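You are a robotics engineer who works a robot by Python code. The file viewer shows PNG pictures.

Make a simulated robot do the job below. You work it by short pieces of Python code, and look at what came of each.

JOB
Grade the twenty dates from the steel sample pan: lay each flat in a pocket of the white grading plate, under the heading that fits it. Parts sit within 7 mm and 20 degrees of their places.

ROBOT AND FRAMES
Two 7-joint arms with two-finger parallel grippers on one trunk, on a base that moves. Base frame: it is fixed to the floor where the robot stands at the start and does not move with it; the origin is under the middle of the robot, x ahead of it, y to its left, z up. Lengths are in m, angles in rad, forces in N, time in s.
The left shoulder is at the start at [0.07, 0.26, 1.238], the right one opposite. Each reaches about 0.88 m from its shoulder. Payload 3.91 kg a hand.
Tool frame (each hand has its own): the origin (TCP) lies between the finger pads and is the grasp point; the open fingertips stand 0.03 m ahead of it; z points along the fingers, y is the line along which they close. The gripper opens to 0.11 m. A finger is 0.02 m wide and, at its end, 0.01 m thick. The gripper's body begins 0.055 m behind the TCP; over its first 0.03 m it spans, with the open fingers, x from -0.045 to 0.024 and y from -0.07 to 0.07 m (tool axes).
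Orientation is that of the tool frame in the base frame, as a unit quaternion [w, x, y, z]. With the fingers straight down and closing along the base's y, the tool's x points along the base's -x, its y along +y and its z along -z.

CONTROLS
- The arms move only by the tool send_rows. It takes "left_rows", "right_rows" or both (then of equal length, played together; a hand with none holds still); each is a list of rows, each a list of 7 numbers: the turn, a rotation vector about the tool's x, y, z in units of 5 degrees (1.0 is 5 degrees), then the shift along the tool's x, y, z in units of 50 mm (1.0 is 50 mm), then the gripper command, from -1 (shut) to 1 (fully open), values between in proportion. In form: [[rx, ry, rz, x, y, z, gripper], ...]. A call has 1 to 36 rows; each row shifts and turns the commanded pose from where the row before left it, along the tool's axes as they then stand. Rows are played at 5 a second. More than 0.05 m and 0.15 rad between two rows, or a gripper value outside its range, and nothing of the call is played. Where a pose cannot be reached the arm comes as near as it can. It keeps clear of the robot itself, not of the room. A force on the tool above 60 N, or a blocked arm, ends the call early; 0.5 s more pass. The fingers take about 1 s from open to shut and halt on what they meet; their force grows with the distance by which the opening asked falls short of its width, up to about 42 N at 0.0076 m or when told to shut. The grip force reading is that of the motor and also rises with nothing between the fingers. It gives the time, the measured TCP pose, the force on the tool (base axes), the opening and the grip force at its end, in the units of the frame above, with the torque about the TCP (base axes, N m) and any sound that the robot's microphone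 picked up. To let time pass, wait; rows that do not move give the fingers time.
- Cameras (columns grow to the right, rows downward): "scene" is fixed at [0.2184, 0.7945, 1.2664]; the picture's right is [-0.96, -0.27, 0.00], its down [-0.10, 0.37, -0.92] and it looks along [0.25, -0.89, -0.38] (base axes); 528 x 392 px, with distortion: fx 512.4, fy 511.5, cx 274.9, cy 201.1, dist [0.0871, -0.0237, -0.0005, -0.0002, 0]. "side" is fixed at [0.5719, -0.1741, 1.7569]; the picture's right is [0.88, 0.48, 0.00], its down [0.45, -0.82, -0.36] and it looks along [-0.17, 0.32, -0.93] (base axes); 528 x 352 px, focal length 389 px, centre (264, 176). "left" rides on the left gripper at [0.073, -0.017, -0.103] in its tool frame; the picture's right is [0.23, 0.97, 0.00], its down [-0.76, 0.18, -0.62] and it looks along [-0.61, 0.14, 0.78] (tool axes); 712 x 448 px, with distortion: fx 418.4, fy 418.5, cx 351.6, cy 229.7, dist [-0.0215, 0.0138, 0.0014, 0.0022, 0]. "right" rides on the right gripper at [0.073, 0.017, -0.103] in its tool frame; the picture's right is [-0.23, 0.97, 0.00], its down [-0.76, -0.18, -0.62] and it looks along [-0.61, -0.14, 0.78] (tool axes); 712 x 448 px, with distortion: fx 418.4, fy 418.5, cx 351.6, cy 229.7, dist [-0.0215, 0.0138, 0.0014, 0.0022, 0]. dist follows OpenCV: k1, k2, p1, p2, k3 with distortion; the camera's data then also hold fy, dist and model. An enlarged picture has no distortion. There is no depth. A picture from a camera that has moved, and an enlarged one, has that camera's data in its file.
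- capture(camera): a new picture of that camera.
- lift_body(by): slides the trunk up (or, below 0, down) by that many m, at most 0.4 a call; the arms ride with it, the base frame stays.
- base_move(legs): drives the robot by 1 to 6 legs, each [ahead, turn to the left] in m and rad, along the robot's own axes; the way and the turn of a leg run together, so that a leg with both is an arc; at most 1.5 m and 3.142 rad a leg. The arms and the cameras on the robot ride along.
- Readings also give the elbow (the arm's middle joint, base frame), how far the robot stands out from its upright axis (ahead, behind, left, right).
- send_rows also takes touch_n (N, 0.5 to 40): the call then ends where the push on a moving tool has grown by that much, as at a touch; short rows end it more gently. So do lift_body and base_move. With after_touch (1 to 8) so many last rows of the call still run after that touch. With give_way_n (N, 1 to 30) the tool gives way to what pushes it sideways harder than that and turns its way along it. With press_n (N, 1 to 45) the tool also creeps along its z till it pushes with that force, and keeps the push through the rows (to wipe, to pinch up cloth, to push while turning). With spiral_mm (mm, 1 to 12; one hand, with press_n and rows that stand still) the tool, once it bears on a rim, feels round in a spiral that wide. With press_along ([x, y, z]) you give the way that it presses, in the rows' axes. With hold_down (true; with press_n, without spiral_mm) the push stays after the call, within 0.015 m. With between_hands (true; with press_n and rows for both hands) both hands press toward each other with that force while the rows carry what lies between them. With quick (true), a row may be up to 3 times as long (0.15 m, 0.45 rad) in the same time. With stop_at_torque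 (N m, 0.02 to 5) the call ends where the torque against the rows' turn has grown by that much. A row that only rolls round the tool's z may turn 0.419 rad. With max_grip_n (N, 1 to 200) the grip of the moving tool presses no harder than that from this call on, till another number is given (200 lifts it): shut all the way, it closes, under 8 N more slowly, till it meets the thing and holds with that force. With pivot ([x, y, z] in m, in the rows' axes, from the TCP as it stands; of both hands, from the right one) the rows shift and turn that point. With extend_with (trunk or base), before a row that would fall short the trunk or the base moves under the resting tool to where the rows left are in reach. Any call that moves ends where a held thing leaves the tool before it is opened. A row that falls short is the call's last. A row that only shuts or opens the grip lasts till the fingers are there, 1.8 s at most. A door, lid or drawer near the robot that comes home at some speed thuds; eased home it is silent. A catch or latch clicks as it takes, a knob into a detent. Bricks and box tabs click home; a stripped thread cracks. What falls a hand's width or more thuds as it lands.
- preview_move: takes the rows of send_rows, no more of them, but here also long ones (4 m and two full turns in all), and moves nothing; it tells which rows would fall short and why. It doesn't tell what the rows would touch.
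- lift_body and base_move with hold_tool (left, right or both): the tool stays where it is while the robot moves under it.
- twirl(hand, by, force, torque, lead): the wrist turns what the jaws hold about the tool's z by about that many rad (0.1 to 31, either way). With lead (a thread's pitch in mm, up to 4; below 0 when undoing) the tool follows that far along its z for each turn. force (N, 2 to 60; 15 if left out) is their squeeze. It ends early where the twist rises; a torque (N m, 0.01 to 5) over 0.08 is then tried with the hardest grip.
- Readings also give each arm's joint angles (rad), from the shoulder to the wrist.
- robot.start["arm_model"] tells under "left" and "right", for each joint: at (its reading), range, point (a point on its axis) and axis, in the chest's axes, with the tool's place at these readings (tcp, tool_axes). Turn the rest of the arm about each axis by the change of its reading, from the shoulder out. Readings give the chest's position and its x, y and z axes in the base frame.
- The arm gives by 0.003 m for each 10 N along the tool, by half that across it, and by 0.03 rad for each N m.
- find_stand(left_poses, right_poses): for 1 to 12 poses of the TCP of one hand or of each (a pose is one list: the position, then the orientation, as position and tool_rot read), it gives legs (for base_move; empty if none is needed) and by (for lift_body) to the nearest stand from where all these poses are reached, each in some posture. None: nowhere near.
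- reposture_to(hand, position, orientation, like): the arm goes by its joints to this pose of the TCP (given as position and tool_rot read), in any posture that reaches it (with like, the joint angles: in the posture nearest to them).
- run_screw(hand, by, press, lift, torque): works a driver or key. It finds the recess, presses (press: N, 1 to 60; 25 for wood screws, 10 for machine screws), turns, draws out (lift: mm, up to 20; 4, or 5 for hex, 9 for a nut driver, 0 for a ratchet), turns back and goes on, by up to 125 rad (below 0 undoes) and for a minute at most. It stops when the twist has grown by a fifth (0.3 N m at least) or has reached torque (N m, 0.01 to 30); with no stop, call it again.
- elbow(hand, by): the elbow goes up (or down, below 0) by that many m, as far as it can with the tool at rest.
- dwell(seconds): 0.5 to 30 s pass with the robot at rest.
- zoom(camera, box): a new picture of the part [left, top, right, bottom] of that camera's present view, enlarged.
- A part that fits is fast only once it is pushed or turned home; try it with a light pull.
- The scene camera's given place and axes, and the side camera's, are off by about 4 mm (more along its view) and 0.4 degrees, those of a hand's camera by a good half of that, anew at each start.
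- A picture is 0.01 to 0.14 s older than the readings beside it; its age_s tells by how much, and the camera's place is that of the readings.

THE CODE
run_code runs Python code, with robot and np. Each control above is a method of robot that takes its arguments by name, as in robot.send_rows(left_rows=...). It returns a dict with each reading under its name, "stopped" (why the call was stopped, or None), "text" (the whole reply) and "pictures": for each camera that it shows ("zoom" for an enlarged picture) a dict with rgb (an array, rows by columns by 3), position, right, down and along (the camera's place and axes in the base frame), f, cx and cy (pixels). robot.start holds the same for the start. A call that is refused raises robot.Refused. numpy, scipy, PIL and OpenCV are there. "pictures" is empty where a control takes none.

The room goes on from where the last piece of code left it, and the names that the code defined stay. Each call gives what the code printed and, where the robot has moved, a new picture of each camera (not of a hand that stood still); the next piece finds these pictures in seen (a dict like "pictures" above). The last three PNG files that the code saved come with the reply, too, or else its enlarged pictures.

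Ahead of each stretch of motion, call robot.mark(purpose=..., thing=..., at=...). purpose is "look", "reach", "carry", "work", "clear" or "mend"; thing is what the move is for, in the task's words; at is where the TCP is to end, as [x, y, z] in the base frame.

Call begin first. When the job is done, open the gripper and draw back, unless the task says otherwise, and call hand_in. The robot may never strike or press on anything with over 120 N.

Request:
begin()

```text
The code runs in /workdir/runs/start0.
clock: 0.0
left_position: [0.5876, 0.2359, 1.181]
left_tool_rot: [0.0, 0.0, 1.0, 0.001]
left_force: [0.0, 1.0, 0.0]
left_torque: [-0.03, 0.0, -0.01]
left_finger_gap: 0.1098
left_grip_force: 0.0
left_joint angles: [2.189, 0.346, -2.066, 1.351, -1.459, 0.618, 2.464]
left_elbow: [0.3761, 0.3603, 1.4377]
right_position: [0.3686, -0.1192, 1.1924]
right_tool_rot: [0.0, 0.001, 1.0, 0.0]
right_force: [0.5, -0.3, 1.2]
right_torque: [0.0, 0.01, 0.02]
right_finger_gap: 0.1103
right_grip_force: 0.0
right_joint angles: [2.169, 0.361, -1.456, 2.225, -1.459, 0.639, -2.777]
right_elbow: [0.3669, -0.363, 1.4464]
trunk travel left (down, up): [-0.748, 0.192]
robot x, y, heading: [-0.0015, -0.0011, 0.003]
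stands out: [0.641, 0.284, 0.445, 0.431]
chest position: [-0.0006, 0.0009, 1.2386]
chest axes: [[1.0, 0.0, -0.0002], [0.0, 1.0, 0.0], [0.0002, 0.0, 1.0]]
at 0 s; pictures: scene, right, left, side
```

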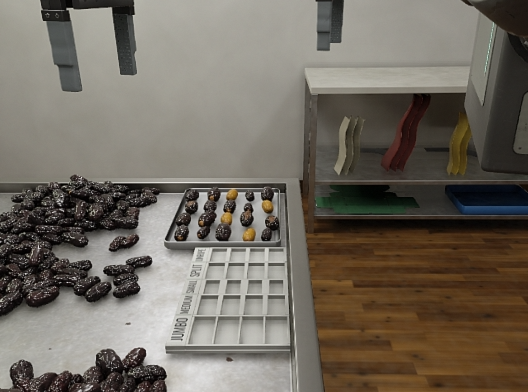

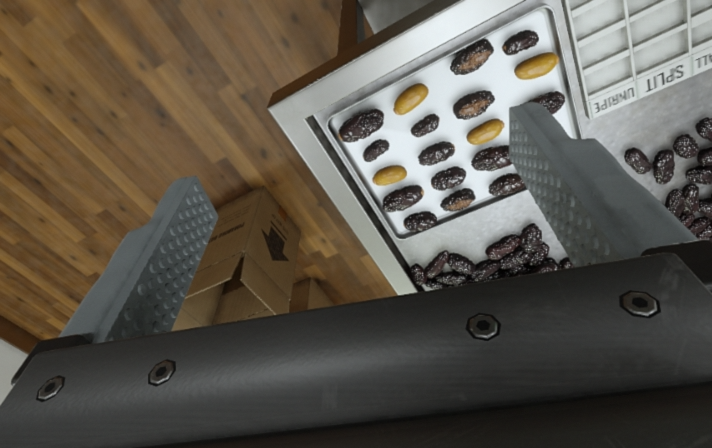

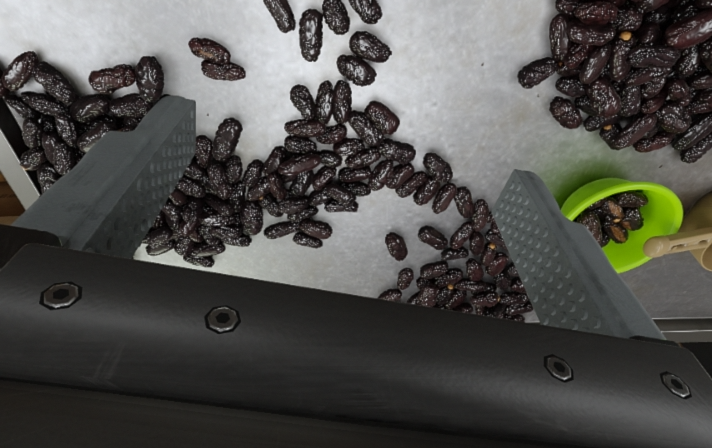

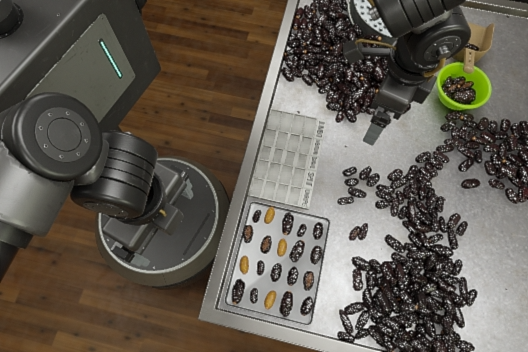

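```python
from PIL import Image
import cv2, json
print(robot.start.keys())
for k,v in robot.start['pictures'].items():
    print(k,{a:(b if a!='rgb' else b.shape) for a,b in v.items()})
z1=robot.zoom(camera='side',box=[215,190,345,330])['pictures']['zoom']
z2=robot.zoom(camera='side',box=[230,100,345,215])['pictures']['zoom']
z3=robot.zoom(camera='scene',box=[150,175,310,365])['pictures']['zoom']
for i,z in enumerate([z1,z2,z3]):
    print({a:(b if a!='rgb' else b.shape) for a,b in z.items()})
    Image.fromarray(z['rgb']).save(f'z{i}.png')
print(robot.start['arm_model'])
```

```text
dict_keys(['stopped', 'text', 'clock', 'left_position', 'left_tool_rot', 'left_force', 'left_torque', 'left_finger_gap', 'left_grip_force', 'left_joint angles', 'left_elbow', 'right_position', 'right_tool_rot', 'right_force', 'right_torque', 'right_finger_gap', 'right_grip_force', 'right_joint angles', 'right_elbow', 'trunk travel left (down, up)', 'robot x, y, heading', 'stands out', 'chest position', 'chest axes', 'pictures', 'arm_model'])
scene {'position': array([0.2184, 0.7945, 1.2664]), 'right': array([-0.963 , -0.2696,  0.    ]), 'down': array([-0.1025,  0.3663, -0.9248]), 'along': array([ 0.2493, -0.8906, -0.3804]), 'f': 512.4, 'cx': 274.9, 'cy': 201.1, 'fy': 511.5, 'dist': array([ 0.0871, -0.0237, -0.0005, -0.0002,  0.    ]), 'model': 'radial', 'age_s': 0.109, 'rgb': (392, 528, 3)}
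right {'position': array([ 0.2964, -0.1003,  1.2951]), 'right': array([2.291e-01, 9.734e-01, 2.000e-04]), 'down': array([ 0.7607, -0.1792,  0.6239]), 'along': array([ 0.6072, -0.1427, -0.7815]), 'f': 418.4, 'cx': 351.6, 'cy': 229.7, 'fy': 418.5, 'dist': array([-0.0215,  0.0138,  0.0014,  0.0022,  0.    ]), 'model': 'radial', 'age_s': 0.039, 'rgb': (448, 712, 3)}
left {'position': array([0.516 , 0.2195, 1.2845]), 'right': array([-0.228 ,  0.9736,  0.0015]), 'down': array([0.7623, 0.1776, 0.6224]), 'along': array([ 0.6057,  0.1431, -0.7827]), 'f': 418.4, 'cx': 351.6, 'cy': 229.7, 'fy': 418.5, 'dist': array([-0.0215,  0.0138,  0.0014,  0.0022,  0.    ]), 'model': 'radial', 'age_s': 0.04, 'rgb': (448, 712, 3)}
side {'position': array([ 0.5719, -0.1741,  1.7569]), 'right': array([0.8761, 0.4821, 0.    ]), 'down': array([ 0.4497, -0.8171, -0.3607]), 'along': array([-0.1739,  0.316 , -0.9327]), 'f': 389.4, 'cx': 264.0, 'cy': 176.0, 'age_s': 0.064, 'rgb': (352, 528, 3)}
{'position': array([ 0.5719, -0.1741,  1.7569]), 'right': array([0.8761, 0.4821, 0.    ]), 'down': array([ 0.4497, -0.8171, -0.3607]), 'along': array([-0.1739,  0.316 , -0.9327]), 'f': 979.1, 'cx': 223.8, 'cy': -35.2, 'age_s': 0.064, 'rgb': (352, 528, 3)}
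{'position': array([ 0.5719, -0.1741,  1.7569]), 'right': array([0.8761, 0.4821, 0.    ]), 'down': array([ 0.4497, -0.8171, -0.3607]), 'along': array([-0.1739,  0.316 , -0.9327]), 'f': 1192.0, 'cx': 192.1, 'cy': 232.6, 'age_s': 0.064, 'rgb': (352, 528, 3)}
{'position': array([0.2184, 0.7945, 1.2664]), 'right': array([-0.963 , -0.2696,  0.    ]), 'down': array([-0.1025,  0.3663, -0.9248]), 'along': array([ 0.2493, -0.8906, -0.3804]), 'f': 1065.0, 'cx': 356.5, 'cy': 54.2, 'age_s': 0.109, 'rgb': (393, 528, 3)}
{'left': {'at': [2.18864, 0.34575, -2.06577, 1.35106, -1.45997, 0.61715, 2.46388], 'range': [[-1.15192, 2.96706], [-0.40143, 2.56563], [-2.56563, 2.56563], [0.03491, 2.51327], [-1.46608, 1.46608], [-2.00713, 2.00713], [-3.00197, 3.00197]], 'point': [[0.0698, 0.1878, 0.0001], [0.0698, 0.2601, 0.0001], [0.1568, 0.2986, 0.062], [0.376, 0.3627, 0.1997], [0.5519, 0.2082, 0.1967], [0.5868, 0.2363, 0.1335], [0.5868, 0.2363, 0.0785]], 'axis': [[0.0, -1.0, 0.0], [-0.5794, 0.0, 0.8151], [-0.7668, -0.339, -0.5451], [0.3786, 0.4469, -0.8105], [-0.6354, -0.5113, -0.5787], [-0.627, 0.779, 0.0001], [0.0001, 0.0, 1.0]], 'slides': [False, False, False, False, False, False, False], 'tcp': [0.5868, 0.2364, -0.0565], 'tool_axes': [[-1.0, 0.0, 0.0001], [0.0, 1.0, 0.0], [-0.0001, 0.0, -1.0]]}, 'right': {'at': [2.16962, 0.36093, -1.45595, 2.22477, -1.45997, 0.63914, -2.77752], 'range': [[-1.15192, 2.96706], [-0.40143, 2.56563], [-2.56563, 2.56563], [0.03491, 2.51327], [-1.46608, 1.46608], [-2.00713, 2.00713], [-3.00197, 3.00197]], 'point': [[0.0698, -0.1878, 0.0001], [0.0698, -0.2602, 0.0001], [0.1575, -0.3003, 0.06], [0.3692, -0.365, 0.2087], [0.3248, -0.1351, 0.2066], [0.368, -0.1187, 0.1444], [0.368, -0.1187, 0.0894]], 'axis': [[0.0, -1.0, 0.0], [0.5638, 0.0, -0.8259], [0.7727, -0.3531,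 0.5274], [-0.5935, -0.1072, 0.7977], [0.7503, 0.2851, 0.5965], [-0.3552, 0.9348, 0.0], [0.0001, 0.0001, -1.0]], 'slides': [False, False, False, False, False, False, False], 'tcp': [0.368, -0.1186, -0.0456], 'tool_axes': [[-1.0, 0.0009, -0.0001], [0.0009, 1.0, 0.0001], [0.0001, 0.0001, -1.0]]}}
at 0 s; pictures: z0.png, z1.png, z2.png
```

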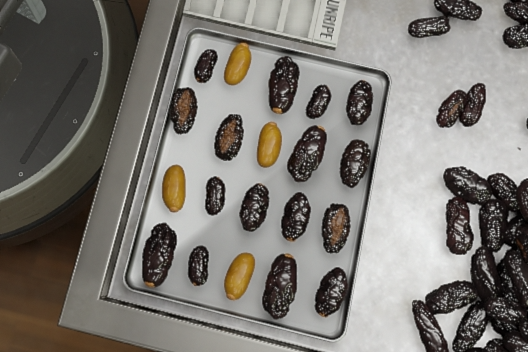

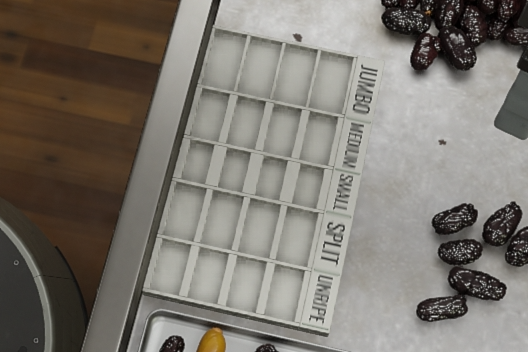

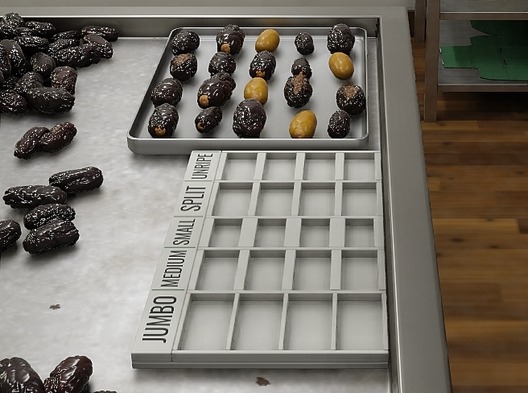

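```python
def zoom(cam,box,name=None,scale=2):
    z=robot.zoom(camera=cam,box=box)['pictures']['zoom']
    if name:
        im=Image.fromarray(z['rgb']); im=im.resize((int(im.width*scale),int(im.height*scale)),Image.LANCZOS); im.save(name)
    return z
za=zoom('scene',[160,175,290,255],'z0.png')
zb=zoom('side',[222,197,332,325],'z1.png',2.5)
zc=zoom('right',[320,0,590,245],'z2.png')
for z in [za,zb,zc]: print({a:(b if a!='rgb' else b.shape) for a,b in z.items()})
```

```text
{'position': array([0.2184, 0.7945, 1.2664]), 'right': array([-0.963 , -0.2696,  0.    ]), 'down': array([-0.1025,  0.3663, -0.9248]), 'along': array([ 0.2493, -0.8906, -0.3804]), 'f': 2088.8, 'cx': 466.2, 'cy': 139.6, 'age_s': 0.109, 'rgb': (393, 528, 3)}
{'position': array([ 0.5719, -0.1741,  1.7569]), 'right': array([0.8761, 0.4821, 0.    ]), 'down': array([ 0.4497, -0.8171, -0.3607]), 'along': array([-0.1739,  0.316 , -0.9327]), 'f': 1070.9, 'cx': 228.2, 'cy': -57.8, 'age_s': 0.064, 'rgb': (352, 528, 3)}
{'position': array([ 0.2964, -0.1003,  1.2951]), 'right': array([2.291e-01, 9.734e-01, 2.000e-04]), 'down': array([ 0.7607, -0.1792,  0.6239]), 'along': array([ 0.6072, -0.1427, -0.7815]), 'f': 760.8, 'cx': 167.3, 'cy': 421.1, 'age_s': 0.039, 'rgb': (449, 712, 3)}
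at 0 s; pictures: z0.png, z1.png, z2.png
```

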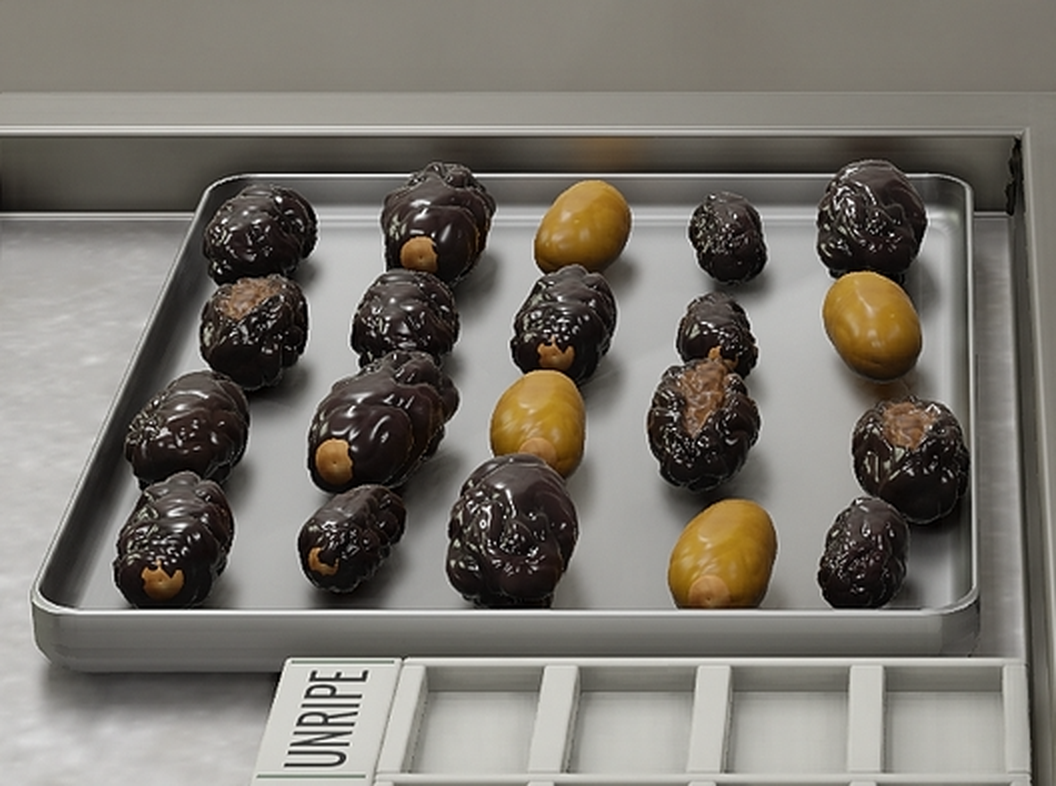

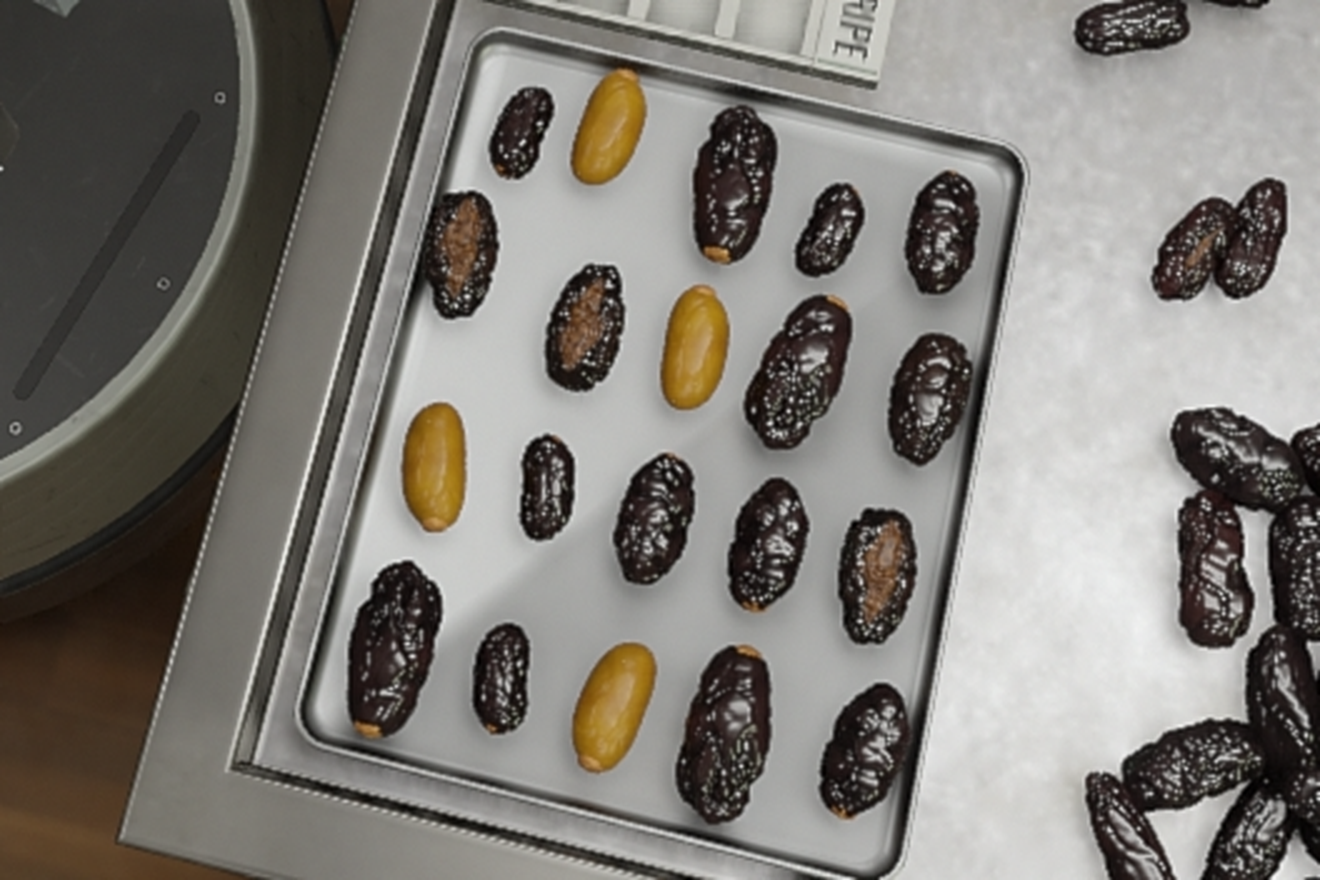

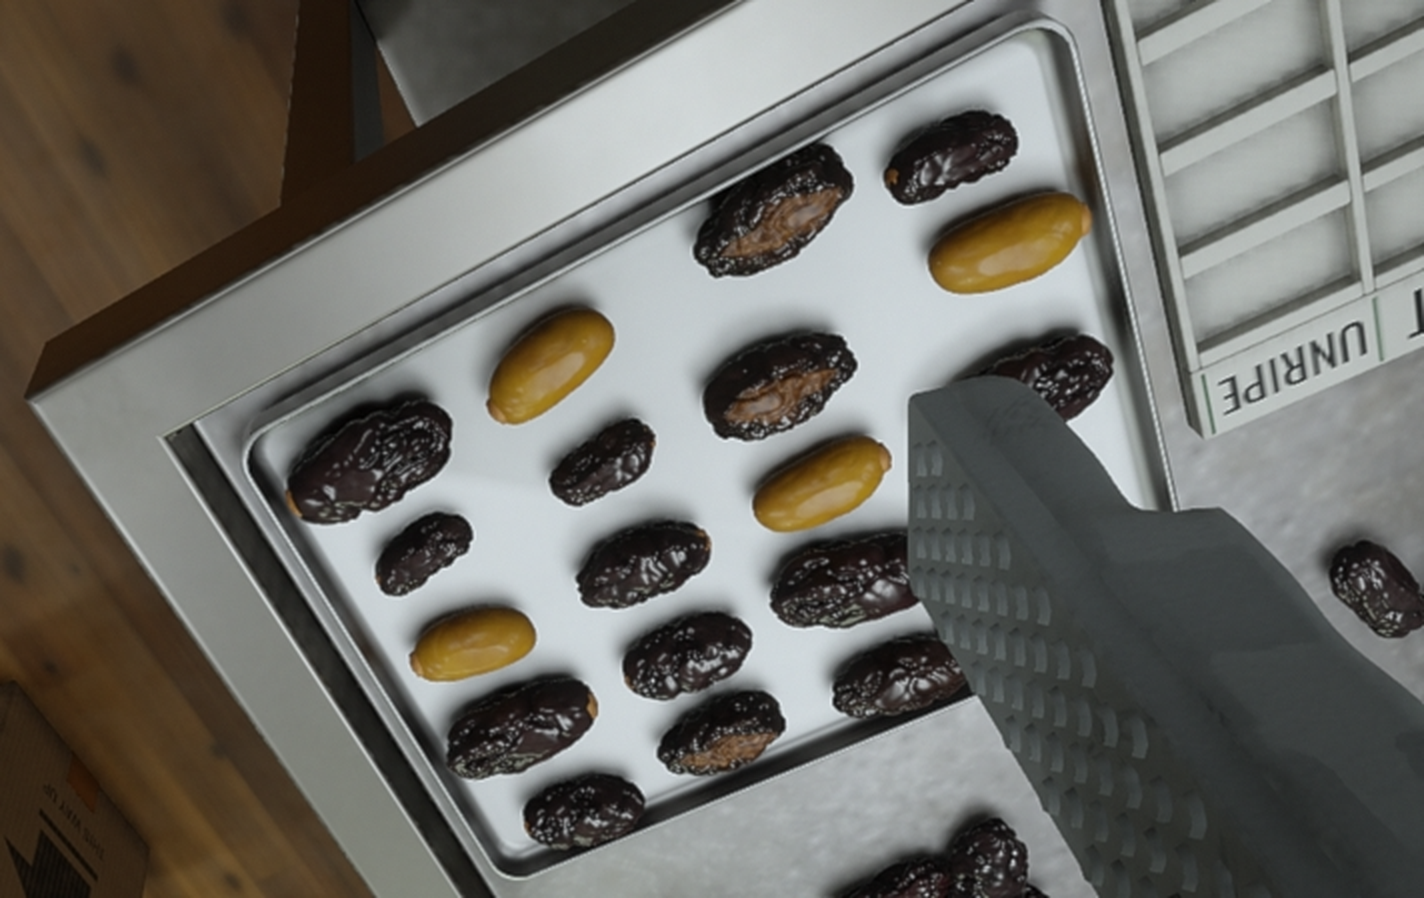

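```python
zd=zoom('scene',[160,240,300,362],'z0.png',2.5)
ze=zoom('side',[240,105,332,213],'z1.png',3)
zf=zoom('right',[545,0,712,130],'z2.png')
for z in [zd,ze,zf]: print({a:(b if a!='rgb' else b.shape) for a,b in z.items()})
```

```text
{'position': array([0.2184, 0.7945, 1.2664]), 'right': array([-0.963 , -0.2696,  0.    ]), 'down': array([-0.1025,  0.3663, -0.9248]), 'along': array([ 0.2493, -0.8906, -0.3804]), 'f': 1661.5, 'cx': 408.7, 'cy': -126.0, 'age_s': 0.109, 'rgb': (393, 528, 3)}
{'position': array([ 0.5719, -0.1741,  1.7569]), 'right': array([0.8761, 0.4821, 0.    ]), 'down': array([ 0.4497, -0.8171, -0.3607]), 'along': array([-0.1739,  0.316 , -0.9327]), 'f': 1269.2, 'cx': 192.3, 'cy': 231.4, 'age_s': 0.064, 'rgb': (352, 528, 3)}
{'position': array([ 0.2964, -0.1003,  1.2951]), 'right': array([2.291e-01, 9.734e-01, 2.000e-04]), 'down': array([ 0.7607, -0.1792,  0.6239]), 'along': array([ 0.6072, -0.1427, -0.7815]), 'f': 1428.4, 'cx': -554.7, 'cy': 791.0, 'age_s': 0.039, 'rgb': (449, 712, 3)}
at 0 s; pictures: z0.png, z1.png, z2.png
```

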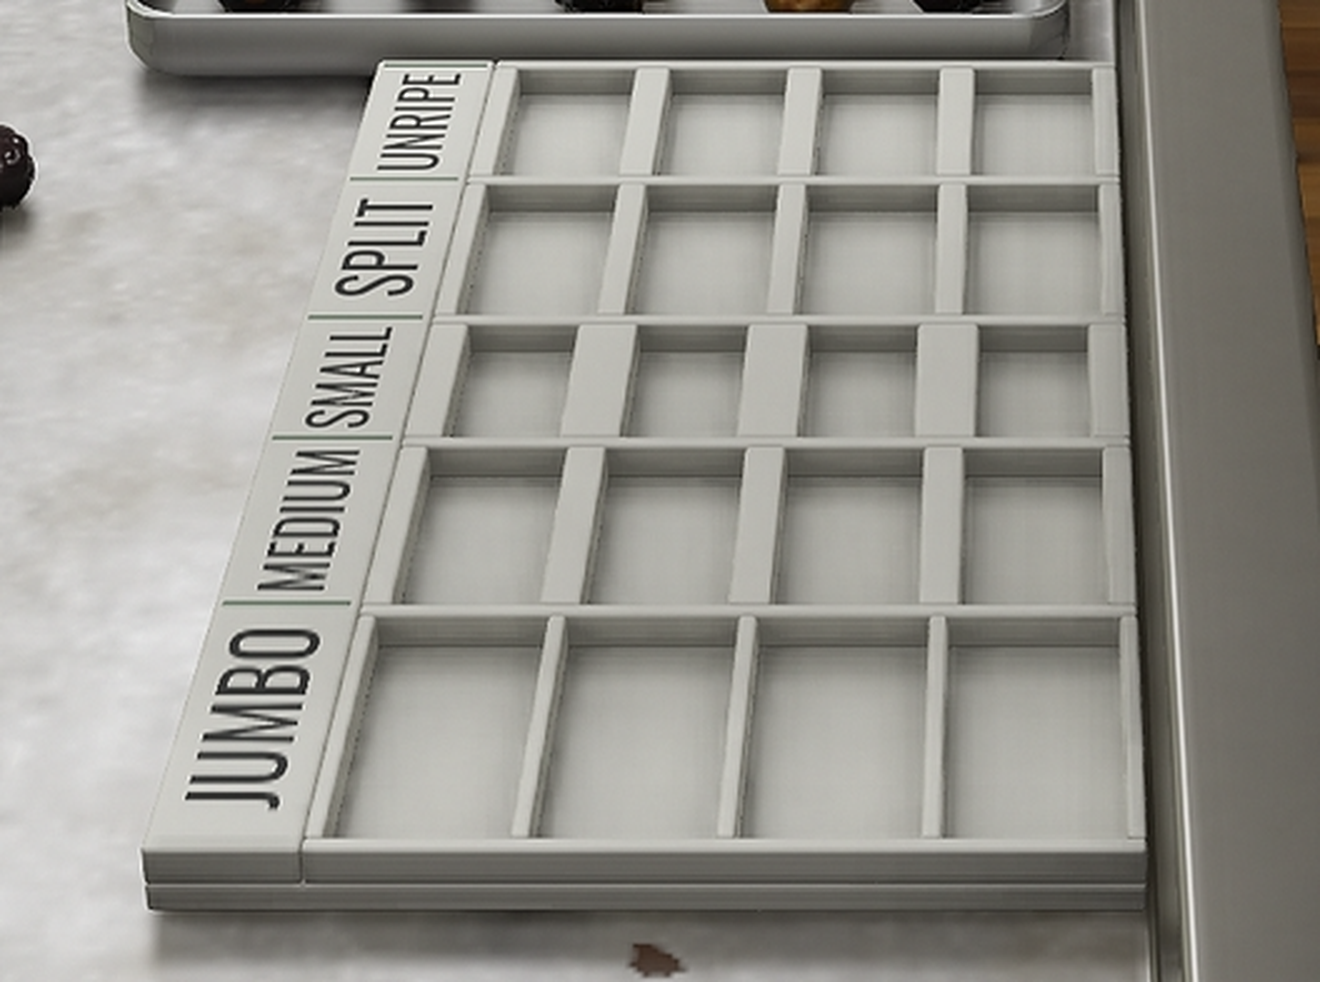

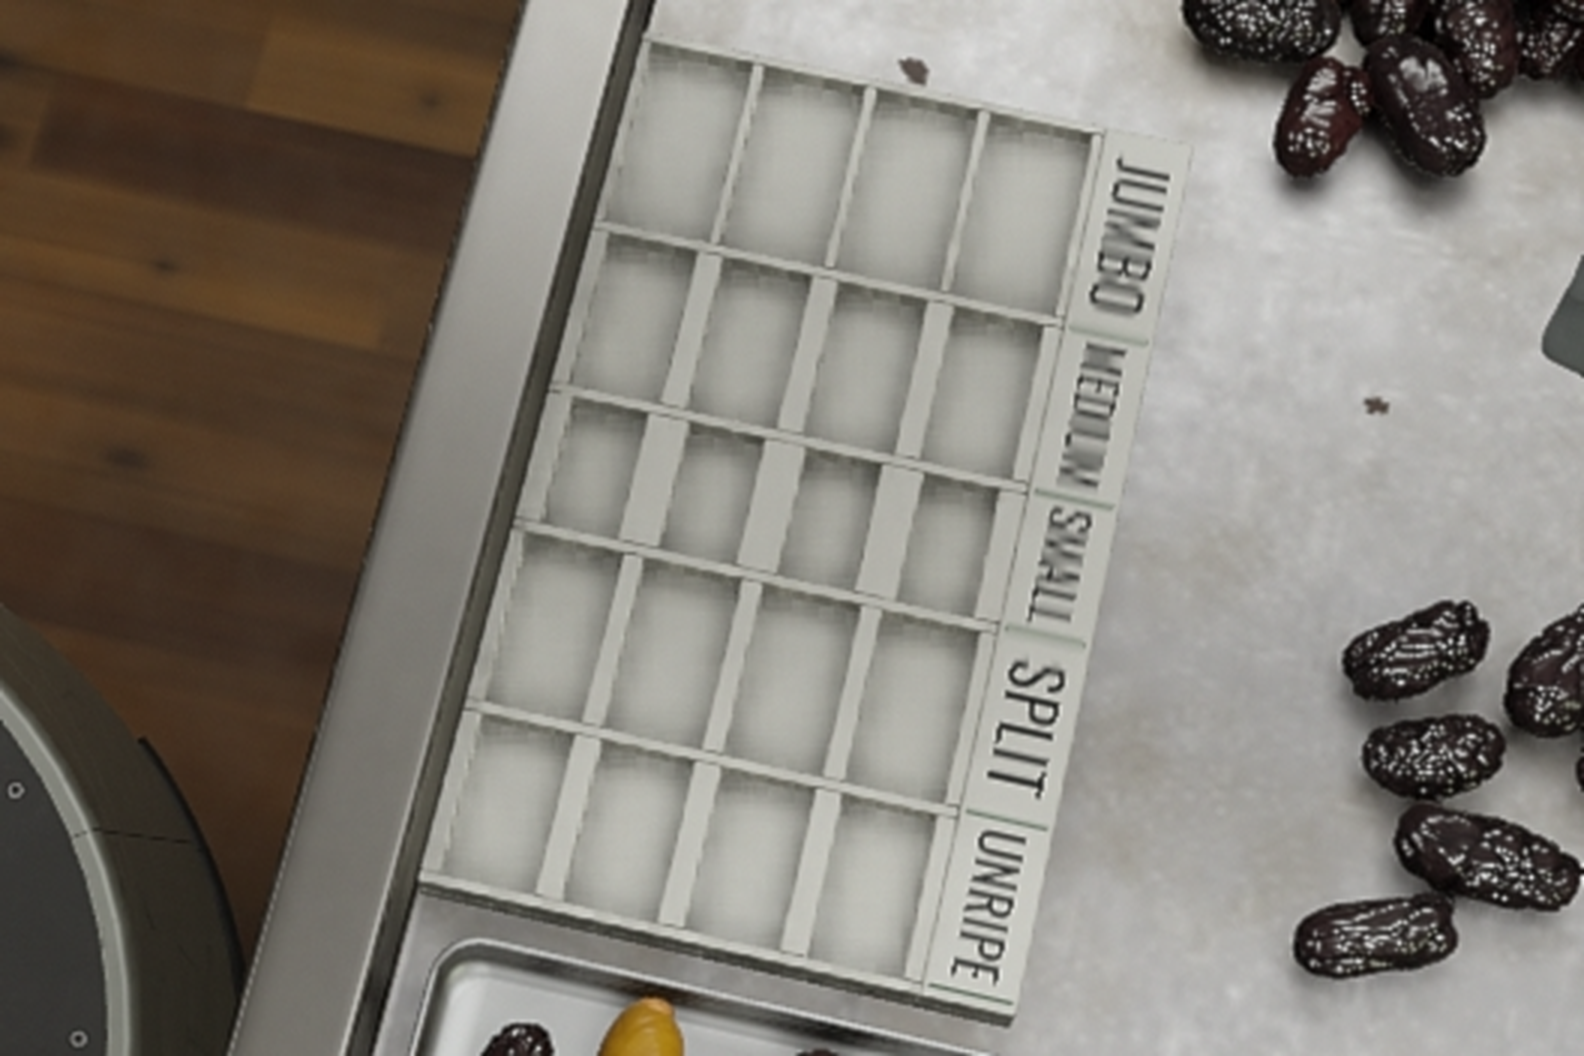

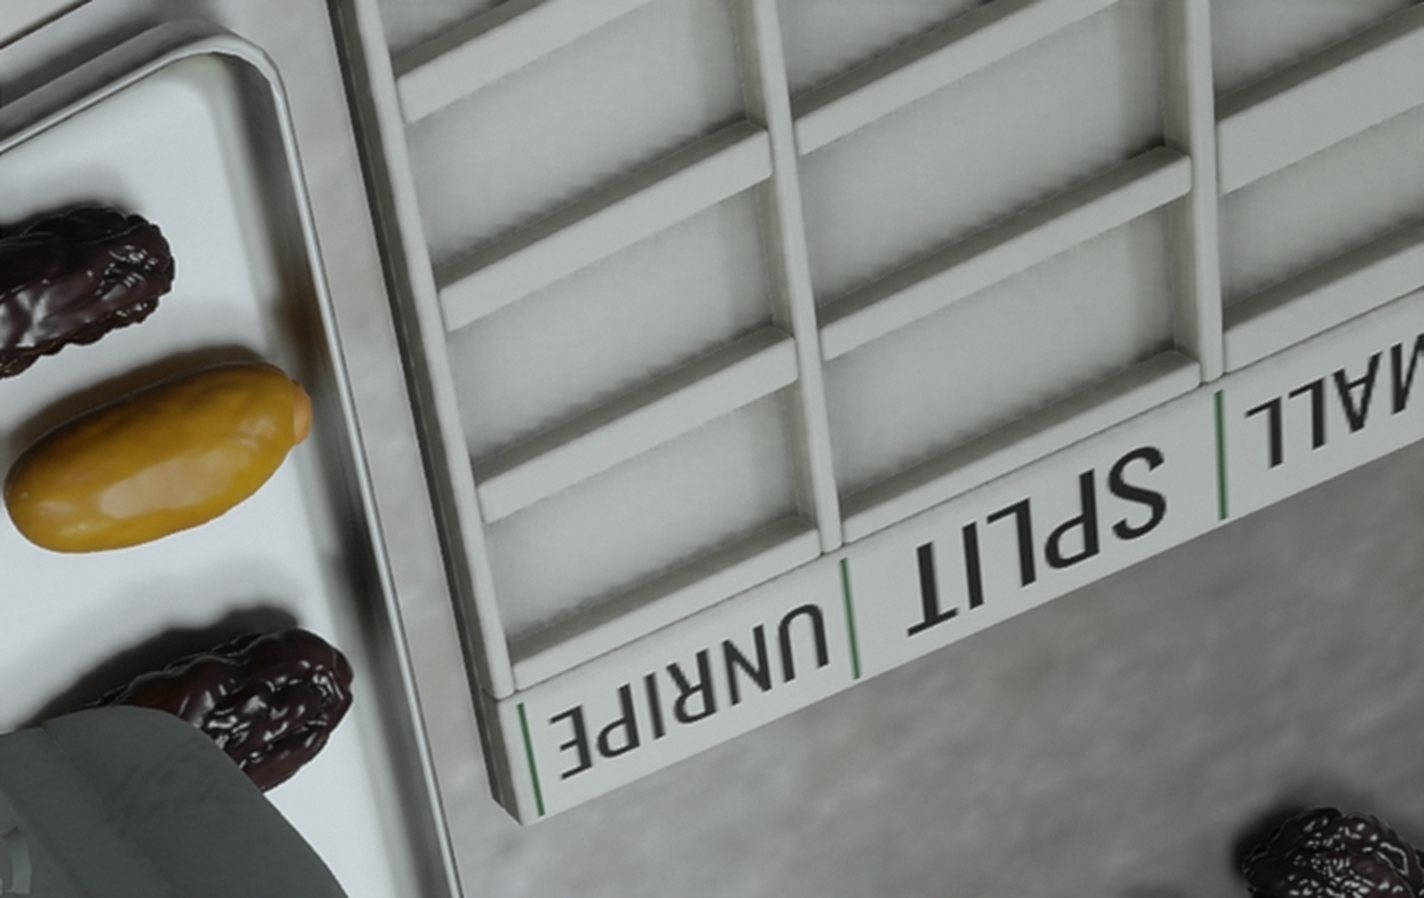

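```python
from scipy.spatial.transform import Rotation as Rot
from scipy.optimize import least_squares
np.set_printoptions(precision=4,suppress=True,linewidth=160)
def Rc(p):
    M=np.array([p['right'],p['down'],p['along']]).T
    u,s,vt=np.linalg.svd(M); return u@vt
def K(p): return np.array([[p['f'],0,p['cx']],[0,p.get('fy',p['f']),p['cy']],[0,0,1.]])
def ray(p,uv):
    uv=np.array(uv,float).reshape(-1,2)
    if 'dist' in p: n=cv2.undistortPoints(uv.reshape(-1,1,2),K(p),np.array(p['dist'])).reshape(-1,2)
    else: n=(uv-[p['cx'],p['cy']])/p['f']
    d=np.c_[n,np.ones(len(n))]@Rc(p).T
    return d/np.linalg.norm(d,axis=1)[:,None]
def proj(p,X):
    X=np.array(X,float).reshape(-1,3); c=(X-p['position'])@Rc(p)
    x=c[:,0]/c[:,2]; y=c[:,1]/c[:,2]
    if 'dist' in p:
        k1,k2,p1,p2,k3=p['dist']; r2=x*x+y*y; g=1+k1*r2+k2*r2*r2
        x,y=x*g+2*p1*x*y+p2*(r2+2*x*x), y*g+p1*(r2+2*y*y)+2*p2*x*y
    return np.c_[p['f']*x+p['cx'],p.get('fy',p['f'])*y+p['cy']]
def onz(p,uv,z):
    d=ray(p,uv); t=(z-p['position'][2])/d[:,2]; return p['position']+d*t[:,None]
def tri(obs):
    A=np.zeros((3,3));b=np.zeros(3)
    for p,uv in obs:
        d=ray(p,uv)[0]; M=np.eye(3)-np.outer(d,d); A+=M; b+=M@p['position']
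    X=np.linalg.solve(A,b)
    return X,[np.linalg.norm(np.cross(X-p['position'],ray(p,uv)[0]))*1000 for p,uv in obs]
A=lambda *a:np.array(a,float)
pts={
'g5o':[(zd,A(383,65)/2.5),(ze,A(1011,1002)/3),(zf,A(542,815)/2)],
'g5i':[(zd,A(487,65)/2.5),(ze,A(929,985)/3),(zf,A(520,704)/2)],
'g4o':[(zd,A(351,178)/2.5),(ze,A(1048,828)/3),(zf,A(857,678)/2)],
'g4i':[(zd,A(458,178)/2.5),(ze,A(967,812)/3),(zf,A(843,559)/2)],
'g3o':[(zd,A(309,317)/2.5),(ze,A(1085,645)/3),(zf,A(1223,519)/2)],
'g3i':[(zd,A(422,317)/2.5),(ze,A(1005,628)/3),(zf,A(1219,392)/2)],
'g2o':[(zd,A(273,437)/2.5),(ze,A(1114,507)/3)],
'g2i':[(zd,A(392,437)/2.5),(ze,A(1035,491)/3)],
'g1o':[(zd,A(223,603)/2.5),(ze,A(1148,343)/3)],
'g1i':[(zd,A(350,603)/2.5),(ze,A(1069,327)/3)],
'stain':[(zd,A(657,961)/2.5),(ze,A(914,70)/3)],
'y12':[(za,A(722,563)/2),(zb,A(609,127)/2.5),(zc,A(1008,243)/2)],
'y23':[(za,A(538,428)/2),(zb,A(695,347)/2.5),(zc,A(820,484)/2)],
'y31':[(za,A(872,326)/2),(zb,A(435,467)/2.5),(zc,A(551,366)/2)],
'y43':[(za,A(583,228)/2),(zb,A(614,707)/2.5),(zc,A(474,644)/2)],
's11':[(za,A(863,553)/2),(zb,A(521,133)/2.5),(zc,A(952,158)/2)],
's42':[(za,A(728,237)/2),(zb,A(501,678)/2.5),(zc,A(424,553)/2)],
'tcorner':[(za,A(1027,130)/2),(zb,A(231,768)/2.5),(zc,A(160,437)/2)],
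}
for k,o in pts.items():
    X,r=tri(o); print(k,X,np.round(r,1))
```

```text
g5o [0.539  0.108  0.8734] [6.  2.6 4.1]
g5i [0.5193 0.1022 0.8735] [5.5 2.3 4.1]
g4o [0.5268 0.152  0.8731] [5.5 2.2 3.9]
g4i [0.5072 0.1463 0.8731] [5.3 2.1 4. ]
g3o [0.5136 0.2001 0.8725] [5.4 2.2 3.6]
g3i [0.494  0.1945 0.8726] [5.3 2.2 3.6]
g2o [0.5051 0.2371 0.8733] [3.5 3.5]
g2i [0.4855 0.2313 0.8732] [3.4 3.4]
g1o [0.4924 0.2834 0.8726] [3.4 3.4]
g1i [0.4726 0.2776 0.8725] [3.5 3.5]
stain [0.4002 0.3326 0.8604] [3.1 3.1]
y12 [0.4681 0.0459 0.8759] [5.8 2.2 4.4]
y23 [ 0.5284 -0.0059  0.8761] [6.4 2.3 5.2]
y31 [ 0.4728 -0.0803  0.8777] [5.4 3.1 4.9]
y43 [ 0.5587 -0.1173  0.8779] [6.3 3.2 6. ]
s11 [0.4424 0.0304 0.8747] [5.2 2.4 4.2]
s42 [ 0.5237 -0.1267  0.8762] [6.1 3.3 5.5]
tcorner [ 0.464  -0.1913  0.8882] [5.2 2.3 5.1]
at 0 s; pictures: none, as the robot has not moved
```

```python
zg=zoom('scene',[25,0,155,100],'z0.png',2.5)
zh=zoom('scene',[285,0,373,65],'z1.png',2)
zi=zoom('side',[340,70,440,150],'z2.png',2.5)
for z in [zg,zh,zi]: print({a:(b if a!='rgb' else b.shape) for a,b in z.items()})
S=robot.start
print(S['left_position'],S['left_tool_rot'],S['right_position'],S['right_tool_rot'])
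```

```text
{'position': array([0.2184, 0.7945, 1.2664]), 'right': array([-0.963 , -0.2696,  0.    ]), 'down': array([-0.1025,  0.3663, -0.9248]), 'along': array([ 0.2493, -0.8906, -0.3804]), 'f': 2032.7, 'cx': 982.7, 'cy': 785.5, 'age_s': 0.109, 'rgb': (393, 528, 3)}
{'position': array([0.2184, 0.7945, 1.2664]), 'right': array([-0.963 , -0.2696,  0.    ]), 'down': array([-0.1025,  0.3663, -0.9248]), 'along': array([ 0.2493, -0.8906, -0.3804]), 'f': 3100.8, 'cx': -60.3, 'cy': 1206.7, 'age_s': 0.109, 'rgb': (393, 528, 3)}
{'position': array([ 0.5719, -0.1741,  1.7569]), 'right': array([0.8761, 0.4821, 0.    ]), 'down': array([ 0.4497, -0.8171, -0.3607]), 'along': array([-0.1739,  0.316 , -0.9327]), 'f': 1713.4, 'cx': -290.4, 'cy': 466.4, 'age_s': 0.064, 'rgb': (352, 528, 3)}
[0.5876, 0.2359, 1.181] [0.0, 0.0, 1.0, 0.001] [0.3686, -0.1192, 1.1924] [0.0, 0.001, 1.0, 0.0]
at 0 s; pictures: z0.png, z1.png, z2.png
```

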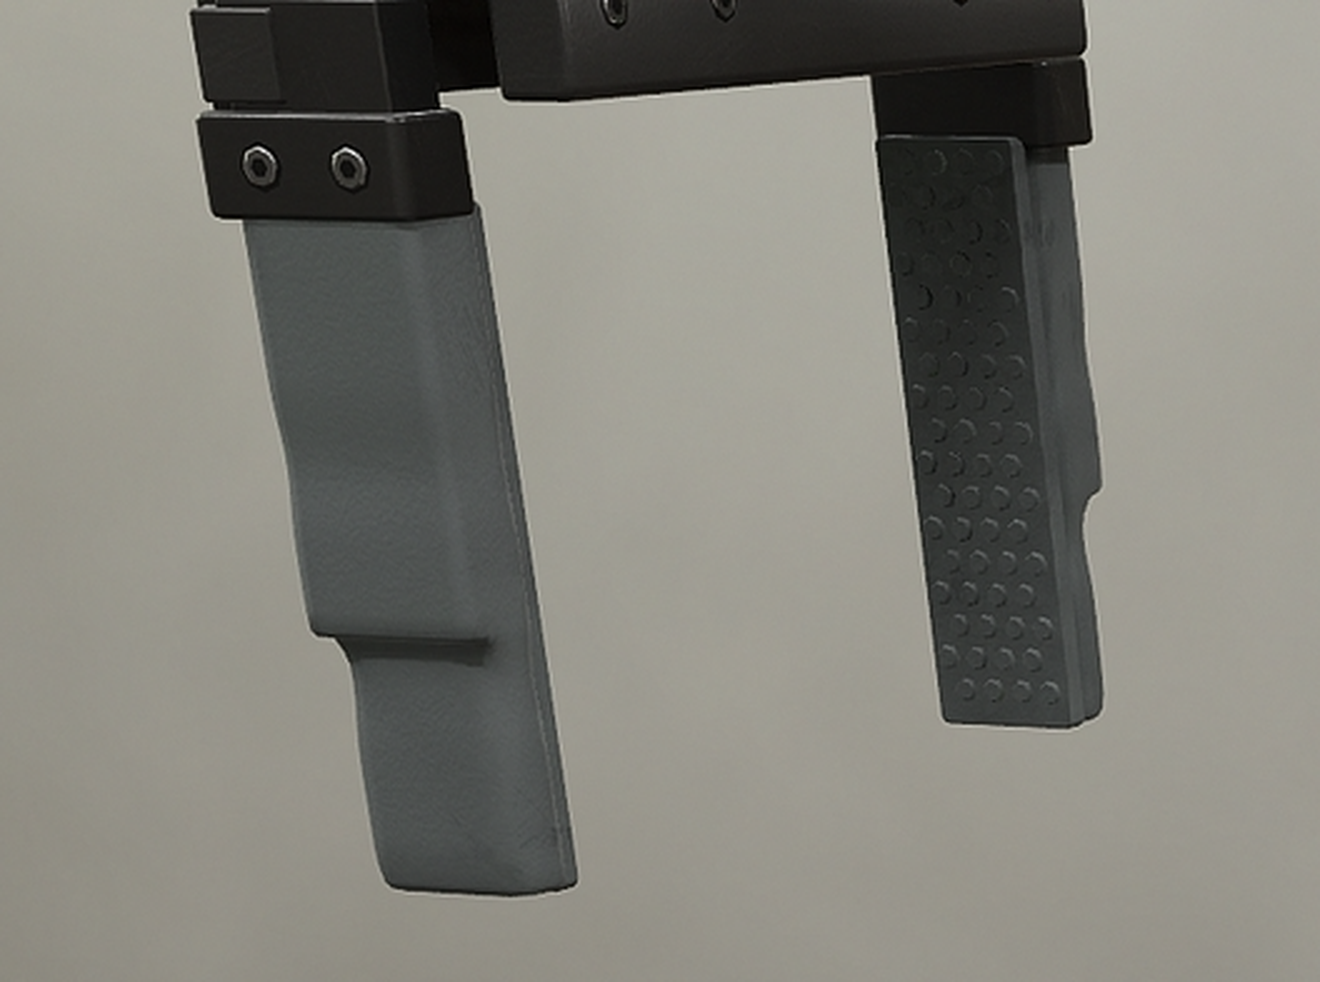

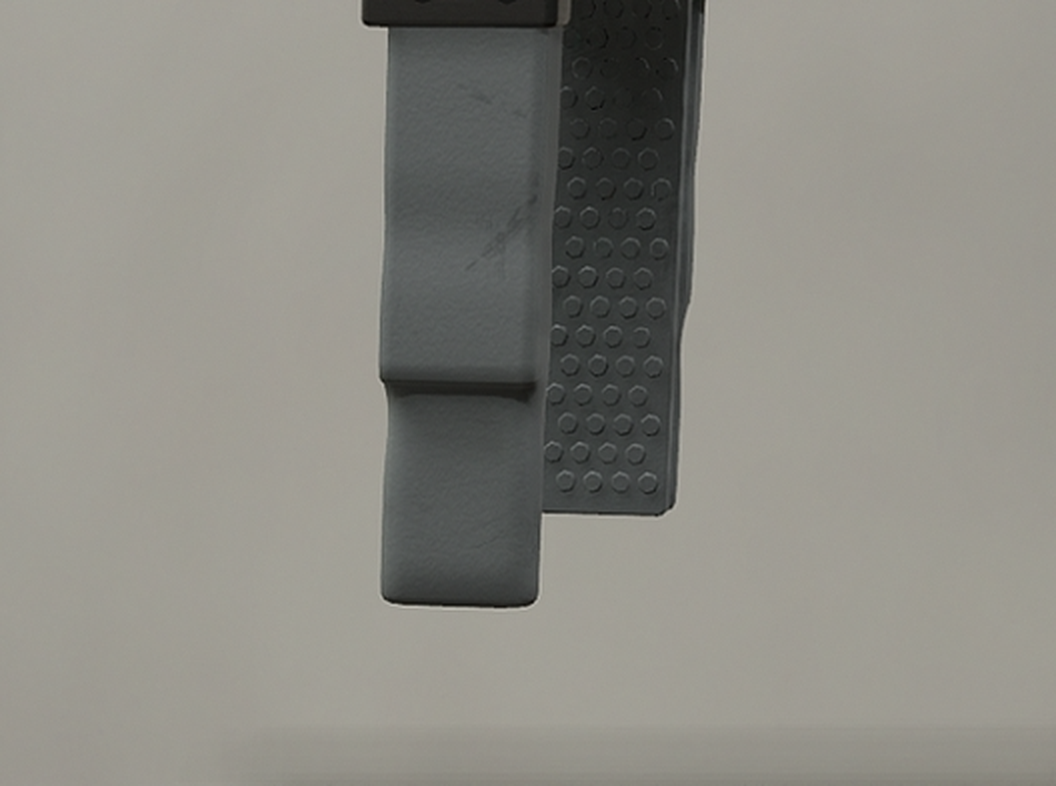

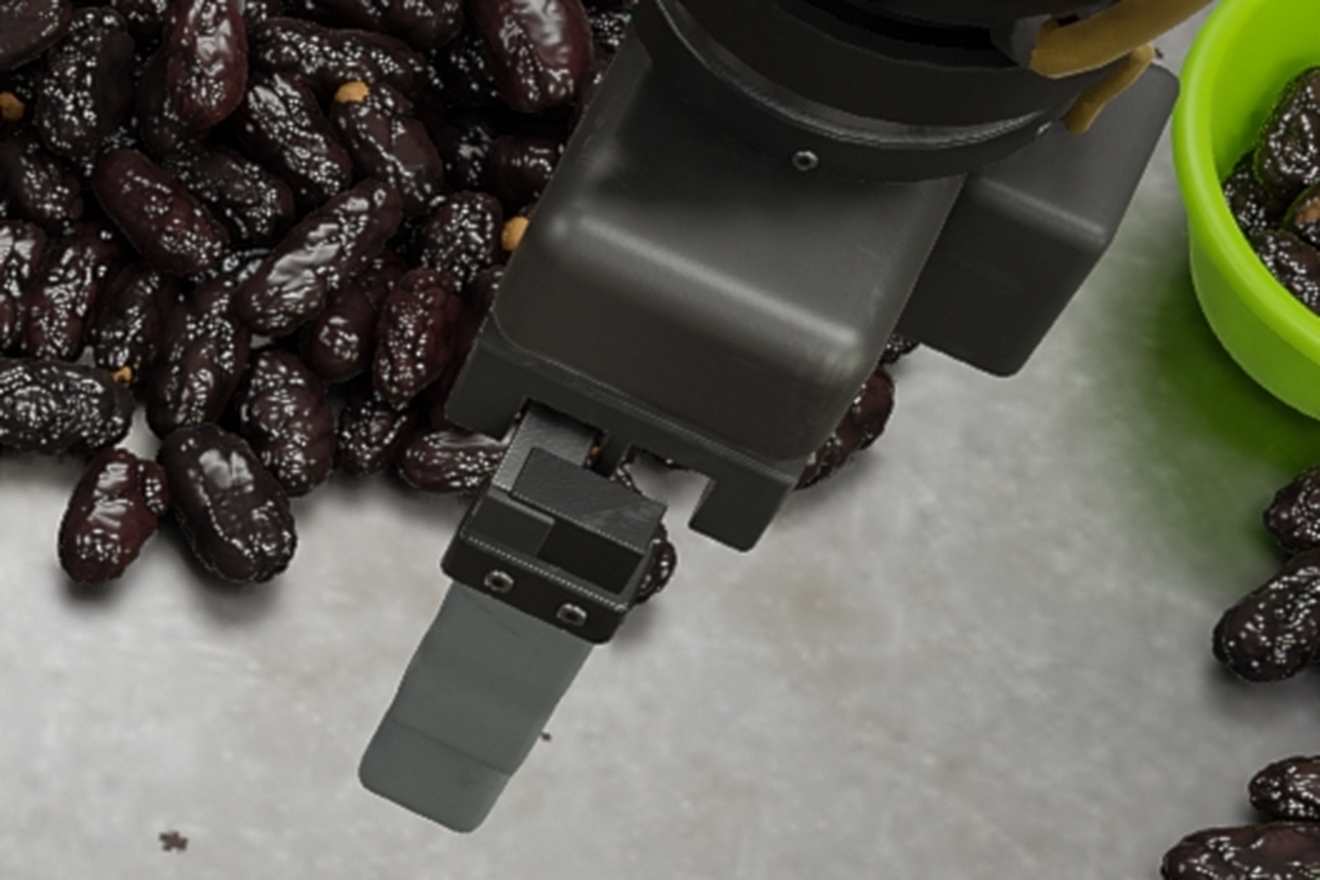

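```python
L=np.array(S['left_position']);Rr=np.array(S['right_position'])
known=[('scene',zg,A(943,723)/2.5,L+[.01,-.055,-.03]),('scene',zg,A(1072,728)/2.5,L+[-.01,-.055,-.03]),('scene',zg,A(578,888)/2.5,L+[-.01,.055,-.03]),
('scene',zh,A(668,516)/2,Rr+[-.01,-.055,-.03]),('scene',zh,A(540,600)/2,Rr+[-.01,.055,-.03]),
('right',zc,A(908,397)/2,Rr+[-.01,.055,-.03])]
for c,p,uv,X in known: print(c,proj(p,X)[0]-uv, (proj(p,X)[0]-uv)/p['f']*np.linalg.norm(X-p['position'])*1000)
print(proj(zi,[L+[-.01,-.065,-.03],L+[.01,-.065,-.03]])*2.5)
print(proj(S['pictures']['right'],[Rr+[-.01,.055,-.03],Rr+[.01,.055,-.03],Rr+[-.01,-.055,-.03],Rr+[.01,-.055,-.03]]))
zj=zoom('right',[470,80,620,200],'z0.png',1.5)
zk=zoom('right',[110,150,260,270],'z1.png',1.5)
print(proj(zj,[Rr+[-.01,.055,-.03],Rr+[.01,.055,-.03]])*1.5, proj(zk,[Rr+[-.01,-.055,-.03],Rr+[.01,-.055,-.03]])*1.5)
```

```text
scene [12.6623 30.5748] [ 4.5504 10.9876]
scene [14.294  31.2898] [ 5.0652 11.0879]
scene [17.4828 30.0915] [5.412  9.3152]
scene [22.983  45.3574] [ 7.2956 14.398 ]
scene [26.1339 46.7868] [ 7.3852 13.2216]
right [-11.2499 -11.4257] [-2.2319 -2.2667]
[[364.2188 779.106 ]
 [481.9597 834.6239]]
[[502.7731 101.5396]
 [503.4401 154.6338]
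 [193.7551 168.9394]
 [216.7906 211.9571]]
[[297.6926 122.8806]
 [300.5844 419.934 ]] [[584.8244 108.1138]
 [715.1406 348.9639]]
at 0 s; pictures: z0.png, z1.png
```

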